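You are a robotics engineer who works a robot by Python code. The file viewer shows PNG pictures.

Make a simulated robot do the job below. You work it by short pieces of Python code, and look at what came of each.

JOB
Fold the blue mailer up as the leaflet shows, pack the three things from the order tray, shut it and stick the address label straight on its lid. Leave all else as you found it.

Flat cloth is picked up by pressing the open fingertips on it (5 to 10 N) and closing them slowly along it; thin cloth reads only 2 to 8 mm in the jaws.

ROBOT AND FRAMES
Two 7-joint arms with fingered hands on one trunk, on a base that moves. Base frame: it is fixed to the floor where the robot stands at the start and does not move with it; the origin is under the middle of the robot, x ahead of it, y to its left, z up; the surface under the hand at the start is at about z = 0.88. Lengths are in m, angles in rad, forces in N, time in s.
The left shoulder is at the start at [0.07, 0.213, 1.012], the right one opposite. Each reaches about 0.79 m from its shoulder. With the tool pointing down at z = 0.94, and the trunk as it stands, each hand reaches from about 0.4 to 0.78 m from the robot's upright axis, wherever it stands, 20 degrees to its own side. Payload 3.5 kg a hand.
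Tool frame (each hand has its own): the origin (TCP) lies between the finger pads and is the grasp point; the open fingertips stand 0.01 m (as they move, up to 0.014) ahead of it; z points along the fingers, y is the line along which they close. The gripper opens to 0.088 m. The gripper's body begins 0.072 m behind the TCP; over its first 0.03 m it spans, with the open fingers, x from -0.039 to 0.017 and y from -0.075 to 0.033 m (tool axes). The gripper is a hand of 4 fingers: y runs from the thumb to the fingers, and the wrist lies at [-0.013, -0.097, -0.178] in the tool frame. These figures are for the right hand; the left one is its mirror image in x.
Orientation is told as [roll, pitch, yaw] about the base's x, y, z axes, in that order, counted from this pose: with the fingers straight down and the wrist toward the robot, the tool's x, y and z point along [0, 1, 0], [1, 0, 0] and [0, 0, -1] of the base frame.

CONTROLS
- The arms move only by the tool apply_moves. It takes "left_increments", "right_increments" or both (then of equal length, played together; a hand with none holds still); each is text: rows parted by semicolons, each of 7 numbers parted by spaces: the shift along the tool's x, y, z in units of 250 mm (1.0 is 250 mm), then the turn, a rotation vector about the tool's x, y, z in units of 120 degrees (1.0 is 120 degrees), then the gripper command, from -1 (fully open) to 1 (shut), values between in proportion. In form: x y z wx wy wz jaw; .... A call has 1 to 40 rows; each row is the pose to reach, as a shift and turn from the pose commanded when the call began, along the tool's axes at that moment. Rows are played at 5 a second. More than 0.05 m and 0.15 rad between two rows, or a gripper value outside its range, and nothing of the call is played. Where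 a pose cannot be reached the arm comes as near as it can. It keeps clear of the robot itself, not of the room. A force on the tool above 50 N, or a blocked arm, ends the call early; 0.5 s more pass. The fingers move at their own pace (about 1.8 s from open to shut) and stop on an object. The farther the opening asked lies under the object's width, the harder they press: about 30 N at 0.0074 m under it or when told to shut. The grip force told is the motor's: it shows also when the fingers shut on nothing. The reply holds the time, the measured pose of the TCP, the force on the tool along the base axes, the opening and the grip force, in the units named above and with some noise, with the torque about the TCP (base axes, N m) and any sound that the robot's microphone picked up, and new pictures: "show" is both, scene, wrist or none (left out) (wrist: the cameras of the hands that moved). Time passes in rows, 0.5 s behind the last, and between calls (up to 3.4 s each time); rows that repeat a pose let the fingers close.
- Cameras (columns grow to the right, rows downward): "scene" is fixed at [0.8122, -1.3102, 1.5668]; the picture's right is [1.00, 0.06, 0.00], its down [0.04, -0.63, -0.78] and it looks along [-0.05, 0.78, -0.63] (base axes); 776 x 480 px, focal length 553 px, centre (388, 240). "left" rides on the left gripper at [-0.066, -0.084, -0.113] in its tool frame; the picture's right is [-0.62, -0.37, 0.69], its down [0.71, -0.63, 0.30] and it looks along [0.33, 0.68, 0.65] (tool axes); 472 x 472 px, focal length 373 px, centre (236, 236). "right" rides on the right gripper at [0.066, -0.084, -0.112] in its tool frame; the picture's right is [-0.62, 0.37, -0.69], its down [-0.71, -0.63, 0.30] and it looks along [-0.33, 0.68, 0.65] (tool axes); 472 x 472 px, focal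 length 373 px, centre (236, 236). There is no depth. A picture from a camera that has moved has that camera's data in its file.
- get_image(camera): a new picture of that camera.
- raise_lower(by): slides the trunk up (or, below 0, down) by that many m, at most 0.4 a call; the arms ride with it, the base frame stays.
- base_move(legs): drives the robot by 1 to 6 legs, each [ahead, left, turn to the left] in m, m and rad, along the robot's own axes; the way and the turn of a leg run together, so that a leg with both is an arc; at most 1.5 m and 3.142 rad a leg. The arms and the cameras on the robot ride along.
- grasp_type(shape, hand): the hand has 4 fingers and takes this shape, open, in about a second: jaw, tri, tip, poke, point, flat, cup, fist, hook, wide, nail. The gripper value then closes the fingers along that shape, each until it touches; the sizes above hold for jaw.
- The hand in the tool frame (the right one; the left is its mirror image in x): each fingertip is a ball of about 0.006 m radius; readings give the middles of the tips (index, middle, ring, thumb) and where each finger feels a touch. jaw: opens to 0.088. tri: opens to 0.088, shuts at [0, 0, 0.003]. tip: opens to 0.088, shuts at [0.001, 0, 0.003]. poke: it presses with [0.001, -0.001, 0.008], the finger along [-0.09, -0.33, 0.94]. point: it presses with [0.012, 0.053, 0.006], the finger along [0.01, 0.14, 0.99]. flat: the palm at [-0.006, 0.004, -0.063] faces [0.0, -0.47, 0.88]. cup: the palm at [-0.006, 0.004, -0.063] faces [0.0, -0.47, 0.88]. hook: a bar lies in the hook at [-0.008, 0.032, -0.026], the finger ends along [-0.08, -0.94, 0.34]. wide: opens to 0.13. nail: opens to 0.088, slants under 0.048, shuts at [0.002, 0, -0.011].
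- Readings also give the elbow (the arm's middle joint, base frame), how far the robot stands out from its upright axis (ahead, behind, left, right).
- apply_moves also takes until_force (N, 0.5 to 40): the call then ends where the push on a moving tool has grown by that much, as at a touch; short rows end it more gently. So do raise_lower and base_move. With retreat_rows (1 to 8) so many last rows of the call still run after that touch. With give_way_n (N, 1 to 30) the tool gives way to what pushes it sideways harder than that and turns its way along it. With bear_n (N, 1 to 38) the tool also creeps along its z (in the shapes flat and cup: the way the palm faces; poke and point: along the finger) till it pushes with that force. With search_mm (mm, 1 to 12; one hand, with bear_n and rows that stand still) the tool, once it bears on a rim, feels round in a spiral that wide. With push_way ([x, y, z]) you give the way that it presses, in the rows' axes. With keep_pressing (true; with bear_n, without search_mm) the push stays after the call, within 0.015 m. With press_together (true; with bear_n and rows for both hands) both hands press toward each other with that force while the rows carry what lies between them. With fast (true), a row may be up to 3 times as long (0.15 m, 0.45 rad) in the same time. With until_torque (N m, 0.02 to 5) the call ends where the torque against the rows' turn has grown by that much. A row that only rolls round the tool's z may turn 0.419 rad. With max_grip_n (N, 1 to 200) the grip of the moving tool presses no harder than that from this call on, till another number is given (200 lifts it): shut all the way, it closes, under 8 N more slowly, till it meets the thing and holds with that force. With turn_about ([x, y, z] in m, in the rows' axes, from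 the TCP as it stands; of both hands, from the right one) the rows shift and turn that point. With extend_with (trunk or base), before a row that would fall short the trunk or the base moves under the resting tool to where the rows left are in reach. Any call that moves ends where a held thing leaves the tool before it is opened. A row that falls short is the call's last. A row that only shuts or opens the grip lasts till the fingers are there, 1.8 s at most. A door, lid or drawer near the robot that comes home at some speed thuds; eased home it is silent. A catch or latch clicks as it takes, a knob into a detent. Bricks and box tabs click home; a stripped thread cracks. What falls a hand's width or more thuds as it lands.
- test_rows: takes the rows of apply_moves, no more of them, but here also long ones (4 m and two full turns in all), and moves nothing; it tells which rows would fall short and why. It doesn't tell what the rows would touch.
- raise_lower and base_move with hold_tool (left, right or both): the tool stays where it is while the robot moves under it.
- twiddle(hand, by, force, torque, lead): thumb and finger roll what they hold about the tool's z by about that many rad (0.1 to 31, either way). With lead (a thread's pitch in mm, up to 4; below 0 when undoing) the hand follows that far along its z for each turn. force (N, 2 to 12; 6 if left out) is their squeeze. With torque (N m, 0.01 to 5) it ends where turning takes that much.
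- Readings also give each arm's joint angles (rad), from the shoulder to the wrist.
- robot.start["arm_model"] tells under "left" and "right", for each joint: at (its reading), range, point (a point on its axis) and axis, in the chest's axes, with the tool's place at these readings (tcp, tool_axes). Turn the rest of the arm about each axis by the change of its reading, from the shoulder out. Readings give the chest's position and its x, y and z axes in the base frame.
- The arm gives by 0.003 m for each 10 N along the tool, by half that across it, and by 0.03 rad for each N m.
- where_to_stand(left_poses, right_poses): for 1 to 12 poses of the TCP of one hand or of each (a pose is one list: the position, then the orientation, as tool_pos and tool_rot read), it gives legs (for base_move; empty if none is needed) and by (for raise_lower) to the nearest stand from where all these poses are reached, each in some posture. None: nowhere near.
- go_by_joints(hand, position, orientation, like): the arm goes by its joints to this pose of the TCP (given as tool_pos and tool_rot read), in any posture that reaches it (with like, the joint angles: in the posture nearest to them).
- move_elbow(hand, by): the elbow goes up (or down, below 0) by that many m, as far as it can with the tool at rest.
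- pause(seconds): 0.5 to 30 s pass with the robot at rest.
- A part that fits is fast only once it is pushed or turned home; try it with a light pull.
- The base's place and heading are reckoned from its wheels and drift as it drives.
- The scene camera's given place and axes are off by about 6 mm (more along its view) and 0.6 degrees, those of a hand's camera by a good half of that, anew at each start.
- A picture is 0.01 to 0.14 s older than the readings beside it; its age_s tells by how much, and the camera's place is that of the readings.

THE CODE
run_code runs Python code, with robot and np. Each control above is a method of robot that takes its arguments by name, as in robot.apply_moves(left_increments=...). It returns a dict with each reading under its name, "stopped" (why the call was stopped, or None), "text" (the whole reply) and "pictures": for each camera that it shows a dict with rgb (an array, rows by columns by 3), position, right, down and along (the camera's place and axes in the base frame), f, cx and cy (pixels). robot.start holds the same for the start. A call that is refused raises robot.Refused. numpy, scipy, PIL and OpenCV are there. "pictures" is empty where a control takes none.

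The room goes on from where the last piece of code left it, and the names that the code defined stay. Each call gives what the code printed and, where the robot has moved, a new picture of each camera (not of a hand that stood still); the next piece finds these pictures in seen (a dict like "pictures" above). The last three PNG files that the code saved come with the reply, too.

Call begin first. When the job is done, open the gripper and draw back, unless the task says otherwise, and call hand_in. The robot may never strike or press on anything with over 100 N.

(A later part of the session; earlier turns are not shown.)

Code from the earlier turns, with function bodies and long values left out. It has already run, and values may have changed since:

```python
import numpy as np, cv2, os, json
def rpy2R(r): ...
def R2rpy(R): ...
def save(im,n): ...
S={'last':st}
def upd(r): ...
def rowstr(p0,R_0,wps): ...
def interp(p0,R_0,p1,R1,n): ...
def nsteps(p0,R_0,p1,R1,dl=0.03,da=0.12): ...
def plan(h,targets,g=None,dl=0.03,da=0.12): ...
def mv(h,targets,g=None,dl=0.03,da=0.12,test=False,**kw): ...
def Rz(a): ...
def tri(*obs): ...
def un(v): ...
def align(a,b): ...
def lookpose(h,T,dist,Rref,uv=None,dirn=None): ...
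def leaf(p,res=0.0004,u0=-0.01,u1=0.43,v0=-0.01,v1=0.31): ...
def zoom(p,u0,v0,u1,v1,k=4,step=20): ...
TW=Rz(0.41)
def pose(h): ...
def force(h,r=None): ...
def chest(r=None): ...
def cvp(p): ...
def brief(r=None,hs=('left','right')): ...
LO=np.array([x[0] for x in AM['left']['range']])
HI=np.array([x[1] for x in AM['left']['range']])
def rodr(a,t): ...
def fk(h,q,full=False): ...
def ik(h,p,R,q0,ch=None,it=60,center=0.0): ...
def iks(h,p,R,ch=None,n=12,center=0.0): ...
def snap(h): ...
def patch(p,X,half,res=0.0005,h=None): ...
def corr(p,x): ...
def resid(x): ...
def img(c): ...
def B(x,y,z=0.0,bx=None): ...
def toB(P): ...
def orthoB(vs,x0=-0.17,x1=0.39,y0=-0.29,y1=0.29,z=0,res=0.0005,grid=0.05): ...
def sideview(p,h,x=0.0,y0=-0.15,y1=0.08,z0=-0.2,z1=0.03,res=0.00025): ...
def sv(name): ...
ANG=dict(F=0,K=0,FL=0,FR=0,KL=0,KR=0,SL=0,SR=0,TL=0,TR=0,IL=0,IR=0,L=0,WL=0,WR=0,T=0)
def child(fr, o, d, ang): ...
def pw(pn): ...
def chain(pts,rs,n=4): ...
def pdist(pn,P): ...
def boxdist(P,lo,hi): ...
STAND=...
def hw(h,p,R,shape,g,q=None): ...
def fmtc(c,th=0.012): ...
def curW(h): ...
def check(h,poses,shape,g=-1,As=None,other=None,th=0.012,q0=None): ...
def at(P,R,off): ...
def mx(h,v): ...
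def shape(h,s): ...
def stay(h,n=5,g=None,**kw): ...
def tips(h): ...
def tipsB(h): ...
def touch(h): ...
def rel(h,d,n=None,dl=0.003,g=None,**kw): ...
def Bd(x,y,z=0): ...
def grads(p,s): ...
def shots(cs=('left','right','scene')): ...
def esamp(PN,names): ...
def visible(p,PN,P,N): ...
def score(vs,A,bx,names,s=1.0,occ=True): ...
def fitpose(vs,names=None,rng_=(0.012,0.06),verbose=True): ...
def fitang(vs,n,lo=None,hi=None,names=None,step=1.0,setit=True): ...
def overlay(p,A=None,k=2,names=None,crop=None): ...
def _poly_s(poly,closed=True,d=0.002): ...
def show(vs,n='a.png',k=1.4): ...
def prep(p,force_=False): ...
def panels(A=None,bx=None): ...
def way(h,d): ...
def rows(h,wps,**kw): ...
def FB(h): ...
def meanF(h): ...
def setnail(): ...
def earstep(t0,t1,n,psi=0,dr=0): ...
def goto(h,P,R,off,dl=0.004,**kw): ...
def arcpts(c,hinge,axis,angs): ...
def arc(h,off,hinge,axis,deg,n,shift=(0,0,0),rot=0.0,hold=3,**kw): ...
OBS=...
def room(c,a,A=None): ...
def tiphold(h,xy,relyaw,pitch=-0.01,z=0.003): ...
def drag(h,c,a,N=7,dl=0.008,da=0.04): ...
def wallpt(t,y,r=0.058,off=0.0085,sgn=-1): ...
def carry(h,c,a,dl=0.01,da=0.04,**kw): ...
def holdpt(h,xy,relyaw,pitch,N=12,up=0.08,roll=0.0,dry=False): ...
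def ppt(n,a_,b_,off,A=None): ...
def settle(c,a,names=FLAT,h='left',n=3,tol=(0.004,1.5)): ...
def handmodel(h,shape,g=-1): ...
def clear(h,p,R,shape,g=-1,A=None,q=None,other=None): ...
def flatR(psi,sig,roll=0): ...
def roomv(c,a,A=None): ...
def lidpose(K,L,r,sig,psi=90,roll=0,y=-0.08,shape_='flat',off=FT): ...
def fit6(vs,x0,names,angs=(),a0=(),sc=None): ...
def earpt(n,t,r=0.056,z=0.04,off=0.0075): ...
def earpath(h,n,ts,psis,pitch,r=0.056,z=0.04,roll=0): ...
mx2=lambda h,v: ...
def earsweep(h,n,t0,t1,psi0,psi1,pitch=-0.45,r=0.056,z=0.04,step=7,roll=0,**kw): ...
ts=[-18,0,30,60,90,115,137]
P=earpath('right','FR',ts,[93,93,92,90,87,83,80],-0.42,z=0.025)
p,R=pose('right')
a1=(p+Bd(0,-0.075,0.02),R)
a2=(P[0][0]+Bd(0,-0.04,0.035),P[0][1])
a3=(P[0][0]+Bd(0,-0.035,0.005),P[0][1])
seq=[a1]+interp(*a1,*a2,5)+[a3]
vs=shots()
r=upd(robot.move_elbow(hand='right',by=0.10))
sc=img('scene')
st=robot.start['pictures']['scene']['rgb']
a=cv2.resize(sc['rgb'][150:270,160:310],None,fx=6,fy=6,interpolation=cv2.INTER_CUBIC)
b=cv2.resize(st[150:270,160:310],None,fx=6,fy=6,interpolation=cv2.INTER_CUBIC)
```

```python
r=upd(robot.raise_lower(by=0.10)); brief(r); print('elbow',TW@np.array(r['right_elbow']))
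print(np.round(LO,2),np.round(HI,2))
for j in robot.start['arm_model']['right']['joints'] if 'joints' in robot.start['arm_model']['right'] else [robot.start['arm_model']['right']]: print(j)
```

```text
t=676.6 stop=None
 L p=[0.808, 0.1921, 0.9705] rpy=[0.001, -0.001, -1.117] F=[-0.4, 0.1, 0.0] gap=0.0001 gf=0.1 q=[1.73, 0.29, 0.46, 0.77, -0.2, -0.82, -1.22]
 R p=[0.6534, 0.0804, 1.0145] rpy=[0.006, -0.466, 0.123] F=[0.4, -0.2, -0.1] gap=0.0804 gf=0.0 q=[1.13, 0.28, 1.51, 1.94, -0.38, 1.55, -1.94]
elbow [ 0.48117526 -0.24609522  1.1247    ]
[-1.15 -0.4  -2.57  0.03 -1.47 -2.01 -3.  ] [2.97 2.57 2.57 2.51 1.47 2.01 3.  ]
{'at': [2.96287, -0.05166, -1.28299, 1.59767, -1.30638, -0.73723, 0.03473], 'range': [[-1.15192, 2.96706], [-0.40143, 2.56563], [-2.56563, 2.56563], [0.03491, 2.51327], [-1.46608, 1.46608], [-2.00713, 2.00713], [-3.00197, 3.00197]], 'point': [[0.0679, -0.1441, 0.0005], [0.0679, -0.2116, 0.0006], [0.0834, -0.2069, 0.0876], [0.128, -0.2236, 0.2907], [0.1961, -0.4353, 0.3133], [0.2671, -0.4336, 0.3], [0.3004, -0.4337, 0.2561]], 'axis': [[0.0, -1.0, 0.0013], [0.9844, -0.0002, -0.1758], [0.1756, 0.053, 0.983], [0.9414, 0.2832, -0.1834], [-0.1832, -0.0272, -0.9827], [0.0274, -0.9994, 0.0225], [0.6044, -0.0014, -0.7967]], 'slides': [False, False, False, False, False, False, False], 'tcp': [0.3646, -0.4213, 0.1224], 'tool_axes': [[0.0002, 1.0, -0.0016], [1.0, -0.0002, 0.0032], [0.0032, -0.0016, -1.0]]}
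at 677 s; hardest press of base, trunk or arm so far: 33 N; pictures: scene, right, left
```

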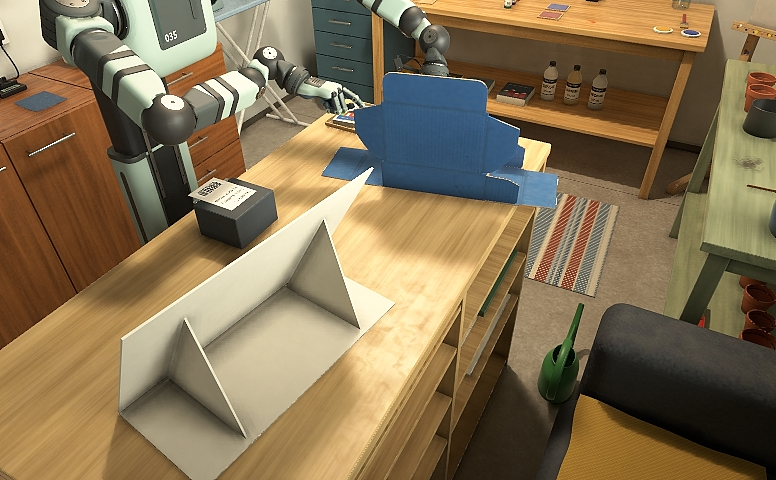

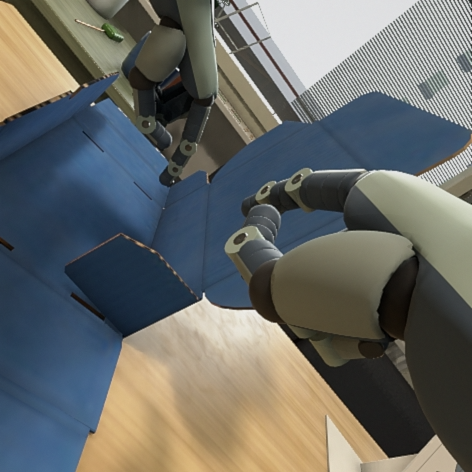

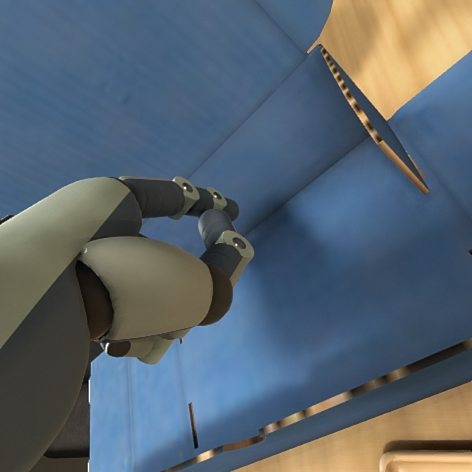

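```python
def manifold(h,p,R,q0,ch=None,step=0.12,nmax=40):
    ch=ch or chest(); q0,e,pts=ik(h,p,R,q0,ch,it=40)
    if e>1e-3: return []
    out=[(q0,pts)]
    for sg in (1,-1):
        q=q0.copy(); d0=None; side=[]
        for i in range(nmax):
            P,RR,pt,axs=fk(h,q,True); J=np.vstack([np.cross(axs,P-pt).T,0.2*axs.T]); d=np.linalg.svd(J)[2][-1]
            if d0 is None: d=d*sg*np.sign(d[2] if abs(d[2])>1e-3 else 1)
            elif d@d0<0: d=-d
            qn=q+d*step
            if (qn<LO+0.03).any() or (qn>HI-0.03).any(): break
            q,e,pts=ik(h,p,R,qn,ch,it=6); d0=d; side.append((q,pts))
        out=out+side if sg==1 else side[::-1]+out
    return out
def armclear(pts):
    W=np.array(chain([pts[5],pts[4],pts[3],pts[1]],[0.04,0.045,0.06,0.06],5)); P=W[:,:3]
    d={k:(boxdist(P,lo,hi)-W[:,3]).min() for k,(lo,hi) in OBS.items()}
    d['table']=(boxdist(P,[0.431,-1.2,0.0],[1.04,0.43,0.88])-W[:,3]).min(); d['stand']=(pdist(STAND,P)-W[:,3]).min()
    k=min(d,key=d.get); return d[k],k
def margin(q): return np.minimum(q-LO,HI-q).min()
def showman(h,p,R,q0,ch=None,k=3):
    for q,pts in manifold(h,p,R,q0,ch)[::k]: print(np.round(q,2).tolist(),'elb',np.round(pts[3],3),'m%.2f'%margin(q),'%.3f %s'%armclear(pts))
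p,R=pose('right'); showman('right',p,R,S['last']['right_joint angles'],k=2)
```

```text
[1.2, 0.13, 1.26, 1.83, -1.4, 1.58, -2.71] elb [ 0.492 -0.2    1.133] m0.07 0.105 disp
[1.18, 0.17, 1.3, 1.86, -1.22, 1.56, -2.56] elb [ 0.49  -0.211  1.131] m0.25 0.104 disp
[1.17, 0.2, 1.34, 1.88, -1.03, 1.56, -2.42] elb [ 0.488 -0.221  1.129] m0.43 0.104 disp
[1.16, 0.23, 1.38, 1.9, -0.85, 1.55, -2.28] elb [ 0.487 -0.23   1.128] m0.46 0.105 disp
[1.14, 0.26, 1.43, 1.92, -0.66, 1.54, -2.15] elb [ 0.484 -0.237  1.126] m0.46 0.106 disp
[1.13, 0.28, 1.49, 1.93, -0.47, 1.54, -2.01] elb [ 0.482 -0.243  1.123] m0.47 0.108 disp
[1.11, 0.29, 1.55, 1.94, -0.28, 1.54, -1.88] elb [ 0.48  -0.246  1.121] m0.47 0.108 disp
[1.09, 0.3, 1.61, 1.95, -0.09, 1.54, -1.75] elb [ 0.478 -0.248  1.118] m0.47 0.105 disp
[1.08, 0.3, 1.67, 1.95, 0.1, 1.54, -1.61] elb [ 0.477 -0.248  1.115] m0.47 0.102 disp
[1.06, 0.29, 1.73, 1.94, 0.29, 1.54, -1.48] elb [ 0.476 -0.246  1.111] m0.47 0.098 disp
[1.04, 0.27, 1.79, 1.93, 0.48, 1.54, -1.35] elb [ 0.475 -0.242  1.109] m0.47 0.096 disp
[1.03, 0.25, 1.84, 1.92, 0.67, 1.54, -1.21] elb [ 0.475 -0.236  1.106] m0.46 0.093 disp
[1.02, 0.22, 1.89, 1.9, 0.85, 1.55, -1.07] elb [ 0.475 -0.228  1.104] m0.46 0.091 disp
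[1.01, 0.19, 1.93, 1.88, 1.04, 1.56, -0.94] elb [ 0.475 -0.219  1.102] m0.43 0.089 disp
[1.0, 0.15, 1.97, 1.86, 1.22, 1.57, -0.79] elb [ 0.475 -0.209  1.101] m0.24 0.088 disp
[1.0, 0.11, 2.01, 1.83, 1.41, 1.58, -0.65] elb [ 0.475 -0.197  1.1  ] m0.06 0.087 disp
at 677 s; hardest press of base, trunk or arm so far: 33 N; pictures: none, as the robot has not moved
```

```python
def chz(z):
    c,C=chest(); return np.array([c[0],c[1],z]),C
def check(h,poses,shape,g=-1,As=None,other=None,th=0.012,q0=None,ch=None,mmin=0.15,quiet=False,ign=()):
    q=np.array(S['last'][h+'_joint angles'] if q0 is None else q0); ok=True; ch=ch or chest(); mm=9
    for i,t in enumerate(poses):
        q,e,pts=ik(h,t[0],t[1],q,ch,it=40,center=0.1)
        A=As[i] if isinstance(As,list) else As
        m=margin(q); ac=armclear(pts); good=e<1e-3 and m>mmin and ac[0]>0.015; ok&=good; mm=min(mm,m if e<1e-3 else -e)
        if not quiet or not good:
            c=clear(h,t[0],t[1],shape,t[2] if len(t)>2 and t[2] is not None else g,A,None,other)
            W=np.array(chain([pts[5],pts[4],pts[3],pts[1]],[0.04,0.042,0.055,0.06],5))
            for n,pn in panels(A).items(): c[('arm',n)]=(pdist(pn,W[:,:3])-W[:,3]).min()
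            if other:
                for k2,v2 in other.items(): c[('arm','o.'+k2)]=(np.linalg.norm(W[:,None,:3]-v2[None,:,:3],axis=-1)-W[:,3,None]-v2[None,:,3]).min()
            c={k:v for k,v in c.items() if k not in ign}
            print(i,'ok ' if good else 'BAD','e%.3f'%e if e>1e-3 else '',np.round(q,1).tolist(),'m%.2f'%m,'arm/%s %.0f'%(ac[1],ac[0]*1000),fmtc(c,th))
    check.q=q; check.mm=mm
    return ok
def handW(h,p,R,shape_,q0=None,ch=None,g=-1):
    q,e,pts=ik(h,p,R,S['last'][h+'_joint angles'] if q0 is None else q0,ch,it=40,center=0.1)
    W=hw(h,p,R,shape_,g); W['arm']=np.array(chain([pts[5],pts[4],pts[3],pts[1]],[0.04,0.042,0.055,0.06],5)); return W
ch=chz(1.20)
for y,ry in ((-0.01,0.25),(0.0,0.35),(0.01,0.45)):
    hp=holdpt('left',(0.015,y),ry,0.05,dry=True); check('left',[hp],'point',ch=ch,th=0.015)
hp=holdpt('left',(0.015,-0.005),0.3,0.05,dry=True); WLh=handW('left',*hp,'point',ch=ch)
qg=[1.8,0.0,0.9,1.7,0.7,0.8,-0.2]
for pitch,z,psis in ((-0.2,0.025,[110]*7),(-0.3,0.025,[112,112,112,110,108,104,100]),(-0.1,0.025,[115]*7)):
    print('pitch',pitch,psis)
    check('right',earpath('right','FR',ts,psis,pitch,z=z),'point',As=[dict(FR=max(t,-5)) for t in ts],other=WLh,th=0.016,q0=qg,ch=ch)
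```

```text
0 BAD e0.012 [1.4, 0.1, 0.6, 0.1, -0.0, -1.1, -1.4] m0.02 arm/things 130 index/floor:-2 index/table:2 thumb/F:8
0 BAD e0.009 [1.4, 0.1, 0.6, 0.1, -0.0, -1.1, -1.3] m0.03 arm/things 130 index/floor:-2 index/table:2 thumb/F:9 palm/F:15
0 BAD e0.004 [1.5, 0.1, 0.6, 0.3, 0.0, -0.9, -1.2] m0.23 arm/things 129 index/floor:-2 index/table:2 thumb/F:11 palm/F:15
pitch -0.2 [110, 110, 110, 110, 110, 110, 110]
0 ok   [1.6, -0.1, 1.1, 1.5, 0.7, 0.7, -0.6] m0.27 arm/table 132 mid/FR:4 index/FR:4 thumb/FR:7
1 ok   [1.6, -0.0, 1.2, 1.6, 0.7, 0.7, -0.7] m0.36 arm/table 132 index/FR:-5 thumb/FR:7 mid/FR:16
2 ok   [1.6, 0.1, 1.2, 1.6, 0.7, 0.7, -0.8] m0.46 arm/table 132 index/FR:-0 thumb/FR:13 mid/FR:13
3 ok   [1.6, 0.1, 1.2, 1.6, 0.6, 0.7, -0.8] m0.52 arm/table 132 index/FR:-1
4 ok   [1.6, 0.1, 1.2, 1.5, 0.6, 0.6, -0.9] m0.53 arm/table 132 index/FR:-1
5 ok   [1.6, 0.1, 1.2, 1.4, 0.5, 0.5, -1.0] m0.49 arm/table 132 mid/KR:-3 index/FR:-1 palm/KR:13
6 ok   [1.5, 0.0, 1.2, 1.3, 0.5, 0.5, -1.0] m0.43 arm/table 132 mid/KR:-5 index/FR:-1 palm/KR:10
pitch -0.3 [112, 112, 112, 110, 108, 104, 100]
0 ok   [1.6, -0.1, 1.1, 1.6, 0.5, 0.8, -0.7] m0.30 arm/table 113 index/FR:3 mid/FR:6 thumb/FR:6
1 ok   [1.6, 0.0, 1.1, 1.6, 0.5, 0.8, -0.8] m0.40 arm/table 113 index/FR:-6 thumb/FR:8
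2 ok   [1.6, 0.1, 1.1, 1.7, 0.4, 0.8, -0.9] m0.51 arm/table 113 index/FR:-0 thumb/FR:14 mid/FR:15
3 ok   [1.5, 0.2, 1.1, 1.7, 0.4, 0.8, -0.9] m0.55 arm/table 113 index/FR:-1
4 ok   [1.5, 0.1, 1.2, 1.6, 0.4, 0.7, -1.0] m0.55 arm/table 113 index/FR:-1
5 ok   [1.5, 0.1, 1.2, 1.4, 0.5, 0.7, -1.0] m0.49 arm/table 113 index/FR:-1 mid/KR:3
6 ok   [1.4, -0.0, 1.3, 1.3, 0.5, 0.7, -1.0] m0.40 arm/table 113 mid/KR:-5 index/FR:-1 palm/KR:12
pitch -0.1 [115, 115, 115, 115, 115, 115, 115]
0 ok   [1.7, -0.1, 1.1, 1.5, 0.7, 0.4, -0.7] m0.27 arm/table 149 thumb/FR:4 mid/FR:4 index/FR:5
1 ok   [1.7, -0.0, 1.2, 1.5, 0.7, 0.5, -0.7] m0.35 arm/table 150 index/FR:-4 thumb/FR:4 mid/FR:16
2 ok   [1.6, 0.1, 1.2, 1.6, 0.7, 0.5, -0.8] m0.45 arm/table 150 index/FR:-1 thumb/FR:11 mid/FR:11
3 ok   [1.6, 0.1, 1.2, 1.6, 0.6, 0.4, -0.9] m0.51 arm/table 150 index/FR:-1 mid/FR:15
4 ok   [1.6, 0.1, 1.2, 1.4, 0.6, 0.4, -1.0] m0.50 arm/table 150 index/FR:-2 mid/KR:15
5 ok   [1.6, 0.1, 1.2, 1.3, 0.6, 0.3, -1.0] m0.46 arm/table 150 mid/KR:-8 index/FR:-2 palm/KR:11 wrist/WR:13
6 ok   [1.6, -0.0, 1.2, 1.2, 0.6, 0.2, -1.1] m0.39 arm/table 150 mid/KR:-6 index/FR:-2 wrist/WR:14 palm/KR:16
at 677 s; hardest press of base, trunk or arm so far: 33 N; pictures: none, as the robot has not moved
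```

```python
p,R=pose('right'); t1=(np.array([0.60,0.05,1.04]),rpy2R([0,-0.40,0.35])); t2=(np.array([0.60,-0.03,1.06]),rpy2R([0,-0.2,0.5]))
seq=interp(p,R,*t1,3)+interp(*t1,*t2,4)
ok=check('right',seq,'point',other=curW('left'),th=0.03)
showman('right',*t2,check.q,k=4)
```

```text
0 ok   [1.0, 0.4, 1.6, 2.1, -0.2, 1.5, -2.0] m0.46 arm/disp 93 
1 ok   [0.9, 0.4, 1.8, 2.2, -0.2, 1.5, -2.1] m0.35 arm/disp 70 
2 ok   [0.7, 0.4, 2.0, 2.3, -0.1, 1.5, -2.3] m0.26 arm/disp 52 
3 ok   [0.4, 0.2, 2.3, 2.3, -0.2, 1.5, -2.8] m0.23 arm/disp 67 
4 BAD e0.004 [0.3, 0.1, 2.5, 2.3, -0.1, 1.6, -3.0] m0.02 arm/table 80 
5 BAD e0.019 [0.3, 0.1, 2.5, 2.3, -0.1, 1.7, -3.0] m0.02 arm/table 77 
6 BAD e0.034 [0.4, 0.1, 2.5, 2.4, -0.1, 1.7, -3.0] m0.02 arm/disp 74
at 677 s; hardest press of base, trunk or arm so far: 33 N; pictures: none, as the robot has not moved
```

```python
def jpath(h,q1,shape_,n=10,other=None,th=0.05,g=-1):
    q0=np.array(S['last'][h+'_joint angles']); c,C=chest()
    for s in np.linspace(0,1,n+1):
        q=q0+(np.array(q1)-q0)*s; P,RR,pts,_=fk(h,q,True); p=c+C@P; R=C@RR
        print('%.1f'%s,np.round(p,3),'arm %.3f %s'%armclear(c+pts@C.T),fmtc(clear(h,p,R,shape_,g,None,q,other),th))
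t2=(np.array([0.60,-0.02,1.06]),rpy2R([0,-0.3,0.55]))
q1,e,_=ik('right',*t2,[1.9,0.1,0.8,2.0,0.5,0.9,-0.4],it=60,center=0.1); print(np.round(q1,2),e)
jpath('right',q1,'point',other=curW('left'))
```

```text
[ 2.16  0.57  0.88  2.35  0.48  0.69 -0.64] 1.4397788379706425e-06
0.0 [0.651 0.082 1.016] arm 0.111 disp mid/WR:40
0.1 [0.654 0.093 1.039] arm 0.133 disp mid/WR:47
0.2 [0.653 0.101 1.056] arm 0.152 disp 
0.3 [0.648 0.104 1.067] arm 0.170 disp 
0.4 [0.642 0.103 1.073] arm 0.185 disp 
0.5 [0.634 0.096 1.075] arm 0.198 disp 
0.6 [0.627 0.084 1.073] arm 0.204 disp 
0.7 [0.62  0.065 1.07 ] arm 0.202 disp 
0.8 [0.614 0.041 1.066] arm 0.203 disp 
0.9 [0.607 0.012 1.062] arm 0.206 disp 
1.0 [ 0.6  -0.02  1.06] arm 0.212 disp
at 677 s; hardest press of base, trunk or arm so far: 33 N; pictures: none, as the robot has not moved
```

```python
def gojoints(h,p,R,q):
    r=upd(robot.go_by_joints(hand=h,position=(TW.T@np.array(p)).tolist(),orientation=list(map(float,R2rpy(TW.T@R))),like=list(map(float,q)))); return r
r=gojoints('right',*t2,q1); brief(r); print('elbow',TW@np.array(r['right_elbow']), chest()[0])
```

```text
t=679.9 stop=None
 L p=[0.8073, 0.1924, 0.9732] rpy=[0.003, -0.001, -1.117] F=[-0.2, -0.4, -0.4] gap=0.0001 gf=0.0 q=[1.73, 0.29, 0.46, 0.77, -0.2, -0.82, -1.22]
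 R p=[0.5999, -0.0196, 1.0604] rpy=[-0.001, -0.3, 0.547] F=[0.2, 0.1, -0.2] gap=0.0804 gf=0.1 q=[2.17, 0.55, 0.87, 2.35, 0.49, 0.7, -0.61]
elbow [ 0.44602535 -0.32603134  1.3868    ] [0.15245959 0.02101339 1.2498    ]
at 680 s; hardest press of base, trunk or arm so far: 33 N; pictures: scene, right
```

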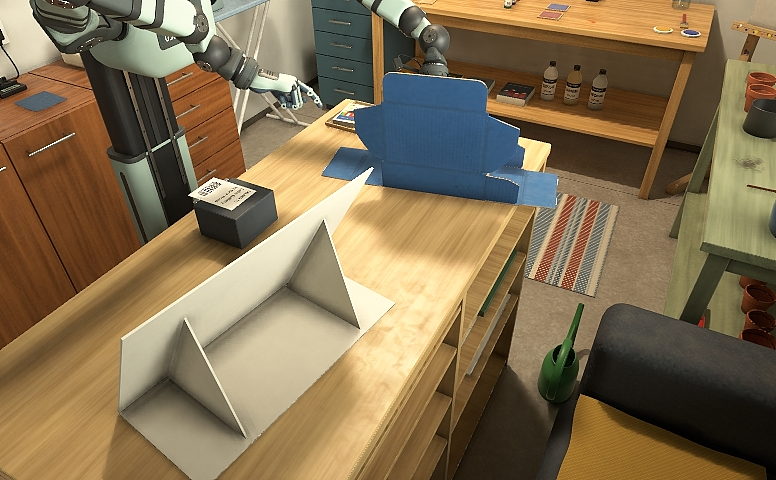

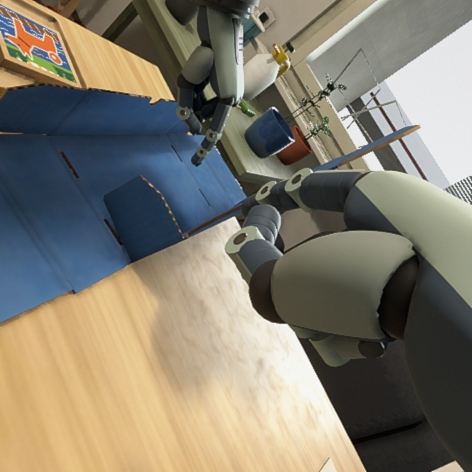

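```python
rel('left',[0,0,0.06],dl=0.02); r=upd(robot.raise_lower(by=-0.097)); brief(r); print(chest()[0])
vs=shots(); fitpose(vs,['floor','F','SL','SR','IL','IR','FR','FL'],rng_=(0.005,0.03))
fitang(vs,'K',76,92,['K','KL','L','T','WL']); fitang(vs,'F',80,100); fitang(vs,'KR',80,110); fitang(vs,'FR',-15,10); show(vs)
hp=holdpt('left',(0.015,-0.015),0.3,0.05,dry=True); ok=check('left',[(hp[0]+[0,0,0.06],hp[1]),hp],'point',th=0.015); print(ok)
```

```text
t=682.7 stop=None
 L p=[0.8095, 0.1913, 0.9357] rpy=[0.003, -0.001, -1.117] F=[-0.1, 1.5, -0.4] gap=0.0001 gf=0.0 q=[1.87, 0.3, 0.46, 0.84, -0.14, -0.87, -1.2]
 R p=[0.5997, -0.0191, 0.9633] rpy=[-0.002, -0.303, 0.547] F=[0.1, 0.7, -0.8] gap=0.0804 gf=0.0 q=[2.17, 0.56, 0.88, 2.35, 0.5, 0.7, -0.61]
[0.15179363 0.02028779 1.1541    ]
box [0.8554 0.1651 0.88  ] a=-77.39 score 555
K=82.0 (435/272); F=90.0 (94/62); KR=93.2 (93/57); FR=-3.0 (30/17); 0 ok   [1.8, 0.2, 0.5, 0.6, -0.1, -1.0, -1.2] m0.59 arm/things 189 
1 ok   [1.7, 0.2, 0.5, 0.5, -0.1, -0.9, -1.2] m0.50 arm/things 129 index/floor:-2 index/table:2 thumb/F:8 palm/F:15
True
at 683 s; hardest press of base, trunk or arm so far: 33 N; pictures: scene, right, left, a.png
```

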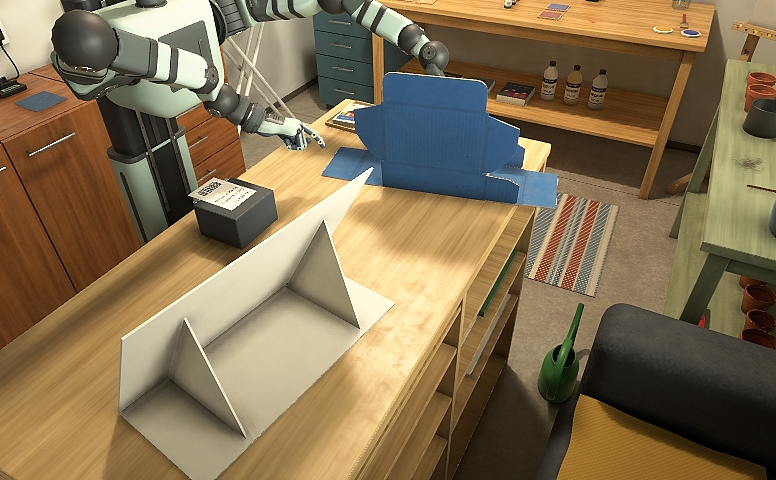

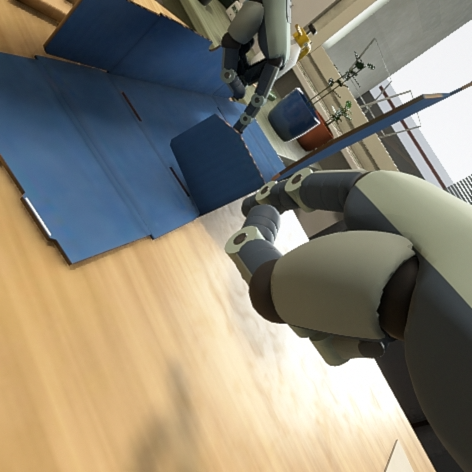

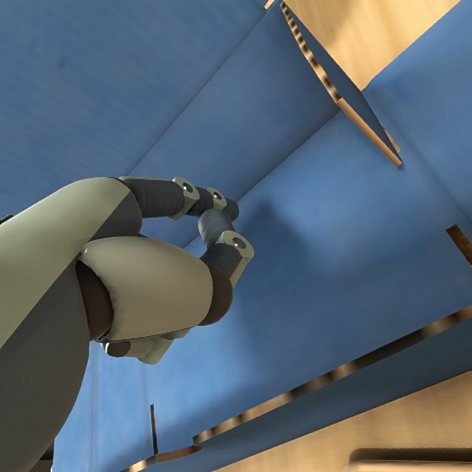

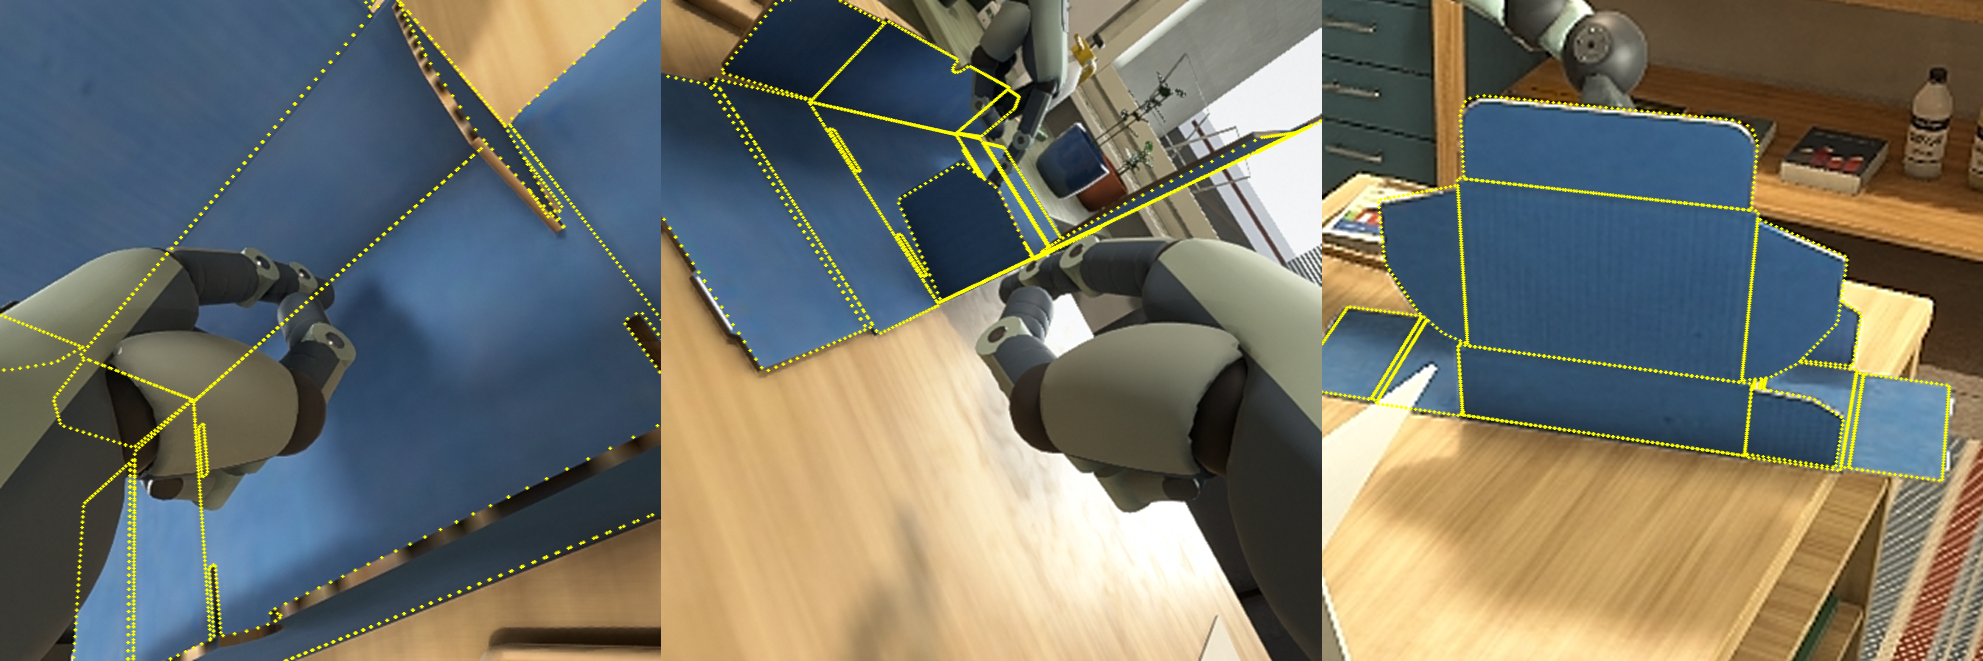

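```python
holdpt('left',(0.015,-0.015),0.3,0.05,N=15,up=0.05)
ts=[-20,0,30,60,90,115,137]; psis=[106,106,106,105,103,99,94]; pitch=-0.28
P=earpath('right','FR',ts,psis,pitch,z=0.027)
p,R=pose('right'); a2=(P[0][0]+[0,0,0.075],P[0][1]); a1=(np.array([0.63,0.06,a2[0][2]]),P[0][1])
seq=interp(p,R,*a1,3)+interp(*a1,*a2,3)+interp(*a2,*P[0],2)
ok=check('right',seq,'point',other=curW('left'),th=0.02)
ok2=check('right',P,'point',As=[dict(FR=max(t,-5)) for t in ts],other=curW('left'),th=0.016,q0=check.q); print(ok,ok2)
```

```text
hold [ 0.0164 -0.0145  0.0073] [-4.2 -2.5 11.6]
0 ok   [2.1, 0.5, 1.0, 2.3, 0.6, 0.7, -0.5] m0.25 arm/disp 131 
1 ok   [2.1, 0.4, 1.1, 2.2, 0.7, 0.7, -0.4] m0.34 arm/disp 147 
2 ok   [2.0, 0.3, 1.1, 2.1, 0.8, 0.6, -0.4] m0.44 arm/disp 166 
3 ok   [2.0, 0.1, 1.2, 2.0, 0.8, 0.6, -0.3] m0.53 arm/table 194 
4 ok   [2.0, -0.0, 1.2, 1.8, 0.9, 0.6, -0.3] m0.39 arm/table 194 
5 ok   [1.9, -0.1, 1.3, 1.6, 1.0, 0.6, -0.3] m0.26 arm/table 194 
6 ok   [1.8, -0.1, 1.3, 1.6, 0.9, 0.7, -0.4] m0.27 arm/table 156 index/FR:16
7 ok   [1.6, -0.1, 1.3, 1.6, 0.9, 0.8, -0.5] m0.29 arm/table 119 mid/FR:1 index/FR:9 thumb/FR:12 index/tray:20
0 ok   [1.6, -0.1, 1.3, 1.6, 0.9, 0.8, -0.6] m0.31 arm/table 119 mid/FR:3 index/FR:7 thumb/FR:10
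1 ok   [1.6, -0.0, 1.3, 1.7, 0.9, 0.8, -0.6] m0.37 arm/table 119 index/FR:-4 thumb/FR:8
2 ok   [1.6, 0.1, 1.3, 1.7, 0.8, 0.8, -0.6] m0.46 arm/table 119 index/FR:-0 mid/FR:15 thumb/FR:16
3 ok   [1.6, 0.1, 1.3, 1.7, 0.8, 0.8, -0.7] m0.52 arm/table 119 index/FR:-1
4 ok   [1.6, 0.1, 1.3, 1.6, 0.7, 0.7, -0.7] m0.51 arm/table 119 index/FR:-1
5 ok   [1.6, 0.0, 1.3, 1.5, 0.8, 0.7, -0.7] m0.44 arm/table 119 index/FR:-1 mid/KR:7
6 ok   [1.6, -0.1, 1.4, 1.3, 0.8, 0.7, -0.7] m0.33 arm/table 119 index/FR:-1 mid/KR:-1
True True
at 688 s; hardest press of base, trunk or arm so far: 33 N; pictures: scene, left
```

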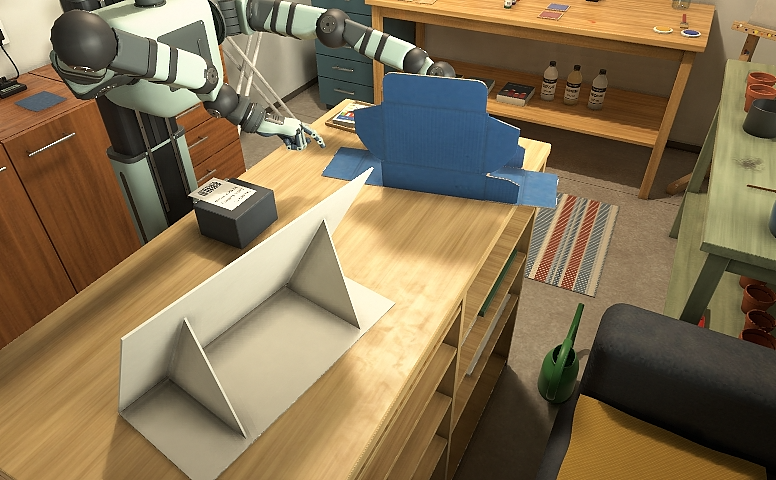

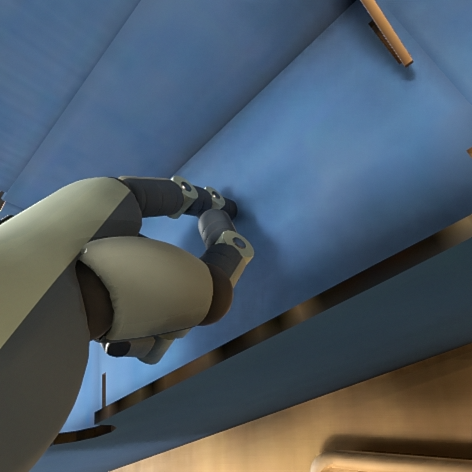

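```python
P0=earpath('right','FR',[-24],[101],pitch,z=0.027,r=0.058)[0]
a2=(P0[0]+[0,0,0.075],P0[1]); a1=(np.array([0.63,0.06,a2[0][2]]),P0[1])
seq=interp(p,R,*a1,3)+interp(*a1,*a2,3)+interp(*a2,*P0,2)
if check('right',seq,'point',other=curW('left'),th=0.02,quiet=True):
    print(check.mm); r=mv('right',[a1,a2],dl=0.02); brief(r,('right',))
    r=mv('right',[P0],dl=0.008,until_force=2); brief(r,('right',)); print(tipsB('right'))
vs=shots(); show(vs)
```

```text
0.17041042220988575
t=692.0 stop=None
 R p=[0.6268, 0.2003, 0.9693] rpy=[0.0, -0.282, 0.417] F=[0.3, 0.3, 0.0] gap=0.0804 gf=0.0 q=[2.1, -0.3, 1.12, 1.63, 0.91, 0.46, -0.02]
  > left_touch: [[-0.0132, 0.0563, 0.0045], -, -, -]
t=695.5 stop=None
 R p=[0.626, 0.2036, 0.893] rpy=[-0.003, -0.274, 0.408] F=[-0.2, -0.2, 0.5] gap=0.0804 gf=0.1 q=[1.79, -0.29, 1.14, 1.53, 0.94, 0.68, -0.18]
  > left_touch: [[-0.0133, 0.0576, 0.0039], -, -, -]
[[-0.1086 -0.169   0.0271]
 [-0.0764 -0.2327  0.0582]
 [-0.0624 -0.2337  0.0624]
 [-0.1061 -0.2013  0.041 ]]
at 696 s; hardest press of base, trunk or arm so far: 33 N; pictures: scene, right, left, a.png
```

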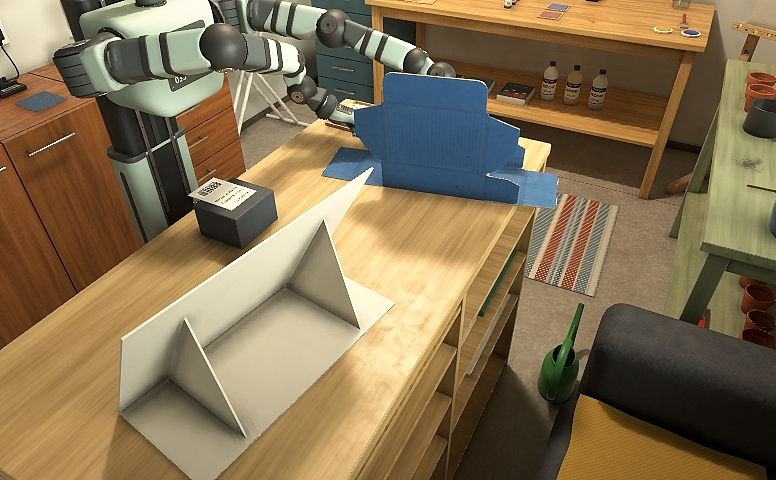

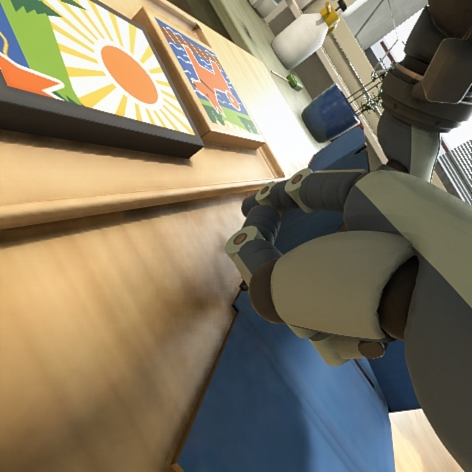

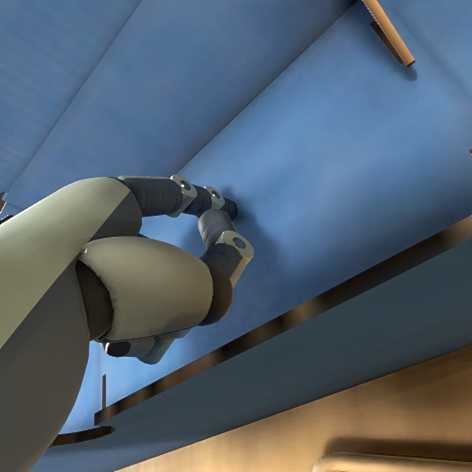

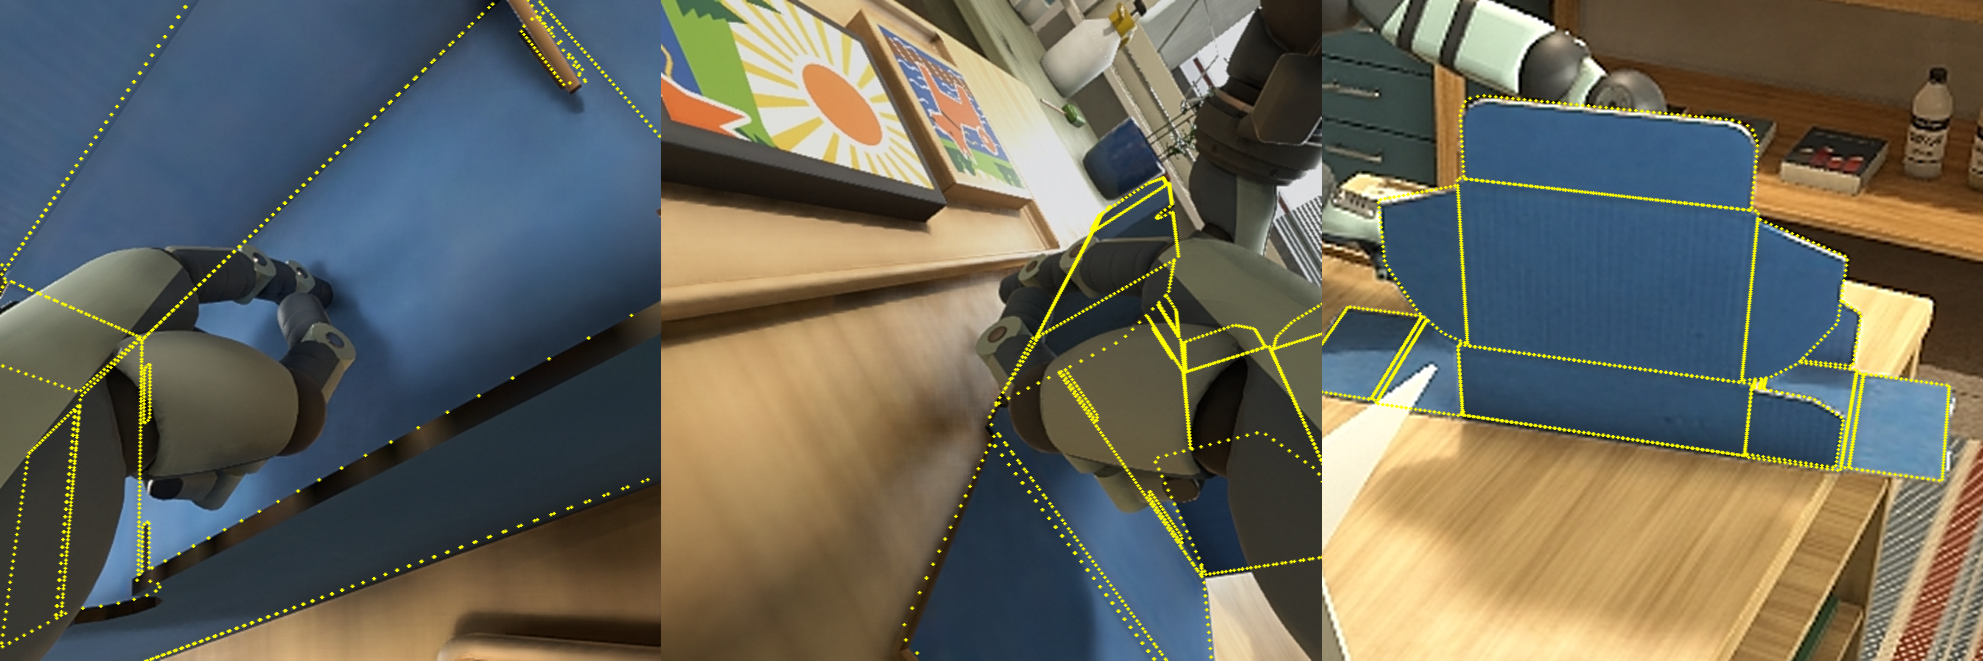

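```python
r=earsweep('right','FR',-24,90,101,104,pitch=pitch,z=0.027); brief(r); print(tipsB('right')[0],FB('right'))
vs=shots(); ANG['FR']=88; fitang(vs,'FR',70,110); fitang(vs,'F',80,100); show(vs)
```

```text
t=700.0 stop=None
 L p=[0.8297, 0.1973, 0.8889] rpy=[-0.003, 0.015, -1.06] F=[-3.6, 1.8, 14.6] gap=0.0000 gf=0.0 q=[1.61, 0.21, 0.52, 0.44, -0.14, -0.98, -1.18]
 R p=[0.6899, 0.1236, 0.8956] rpy=[0.001, -0.282, 0.468] F=[-0.2, 0.1, -0.1] gap=0.0804 gf=0.1 q=[1.86, -0.01, 0.97, 1.64, 0.57, 0.61, -0.48]
  > left_mean force: [-2.9, 1.71, 14.5]
  > left_touch: [[-0.0123, 0.0569, 0.0039], -, -, -]
  > right_mean force: [-0.24, 0.04, -0.05]
  > right_touch: [[0.0073, 0.0584, 0.004], -, -, -]
[-0.0187 -0.1246  0.031 ] [-0.2 -0.1 -0.1]
FR=98.2 (33/23); F=87.8 (75/41);
at 700 s; hardest press of base, trunk or arm so far: 33 N; pictures: scene, right, left, a.png
```

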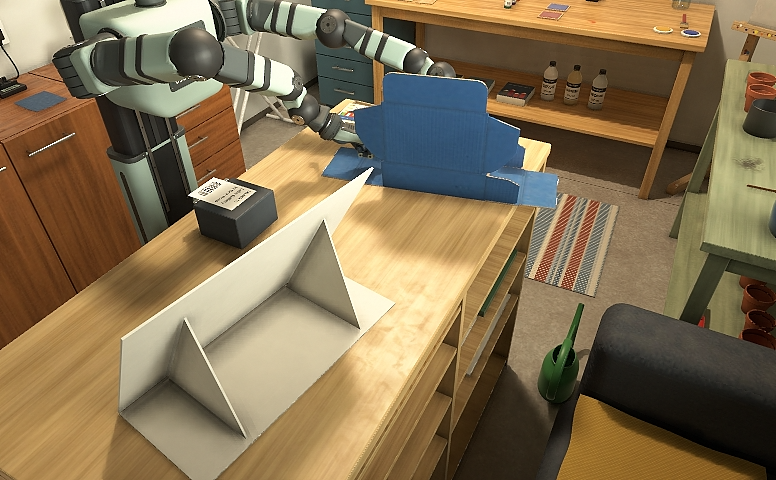

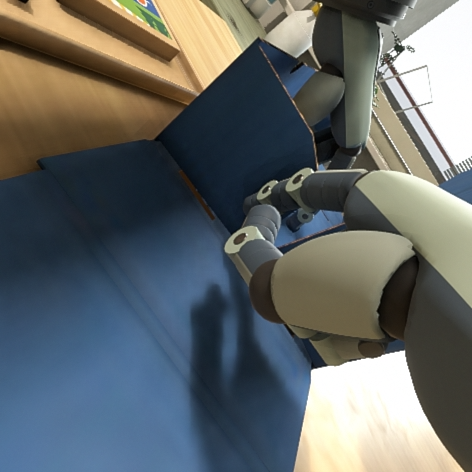

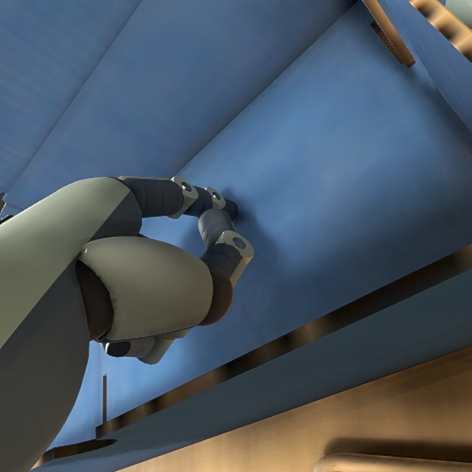

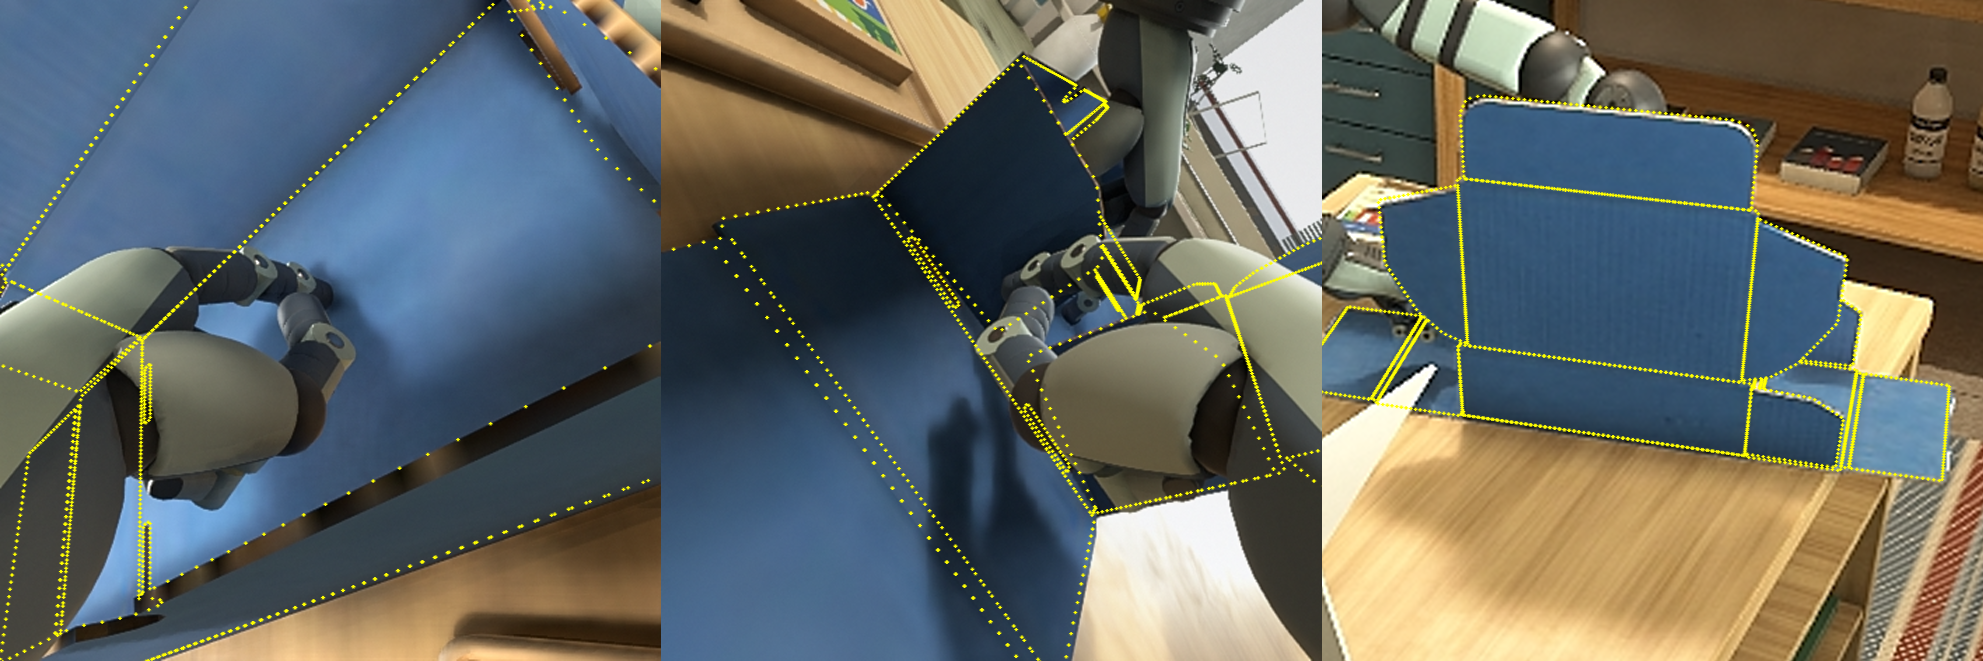

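```python
ANG['F']=89
T_=[100,115,128,139]; P=earpath('right','FR',T_,[103,100,97,94],pitch,z=0.027)
if check('right',P,'point',As=[dict(FR=t) for t in T_],other=curW('left'),th=0.012):
    r=earsweep('right','FR',90,139,104,94,pitch=pitch,z=0.027); brief(r,('right',)); print(tipsB('right')[0],FB('right'))
    v1=shots(('left','right')); ANG['FR']=136; fitang(v1,'FR',115,150); show(v1,'b.png')
    r=earsweep('right','FR',139,65,94,105,pitch=pitch,z=0.027,step=10); brief(r,('right',))
vs=shots(); ANG['FR']=90; fitang(vs,'F',78,100); fitang(vs,'FR',75,115); fitang(vs,'KR',75,115); show(vs)
```

```text
0 ok   [1.8, 0.0, 1.1, 1.6, 0.6, 0.6, -0.6] m0.43 arm/table 120 index/FR:-1
1 ok   [1.7, 0.0, 1.2, 1.5, 0.7, 0.6, -0.6] m0.40 arm/table 120 index/FR:-1 mid/KR:6
2 ok   [1.6, -0.0, 1.2, 1.4, 0.8, 0.7, -0.6] m0.36 arm/table 120 mid/KR:-3 index/FR:-1
3 ok   [1.6, -0.1, 1.3, 1.3, 0.8, 0.7, -0.6] m0.31 arm/table 120 index/FR:-1 mid/KR:1
t=702.4 stop=None
 R p=[0.7236, 0.1551, 0.8956] rpy=[0.003, -0.276, 0.29] F=[-1.2, -0.6, 0.8] gap=0.0000 gf=0.0 q=[1.78, -0.2, 1.04, 1.32, 0.77, 0.54, -0.35]
  > left_mean force: [-2.83, 2.31, 14.61]
  > left_touch: [[-0.013, 0.057, 0.0036], -, -, -]
  > right_mean force: [-0.99, -0.73, 0.01]
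  > right_touch: [[0.016, 0.0581, 0.0038], -, -, -]
[-0.0347 -0.0806  0.03  ] [ 0.3 -1.3  0.8]
FR=137.0 (25/16); t=704.8 stop=None
 R p=[0.6655, 0.1297, 0.893] rpy=[-0.003, -0.287, 0.478] F=[0.7, -0.3, 1.3] gap=0.0807 gf=0.0 q=[1.86, -0.02, 0.99, 1.71, 0.62, 0.66, -0.42]
  > left_mean force: [-2.85, 2.35, 14.8]
  > left_touch: [[-0.0131, 0.0563, 0.0041], -, -, -]
  > right_mean force: [-0.01, 0.18, -0.49]
F=84.2 (89/37); FR=98.0 (34/27); KR=100.2 (12/8);
at 705 s; hardest press of base, trunk or arm so far: 33 N; pictures: scene, right, left, b.png, a.png
```

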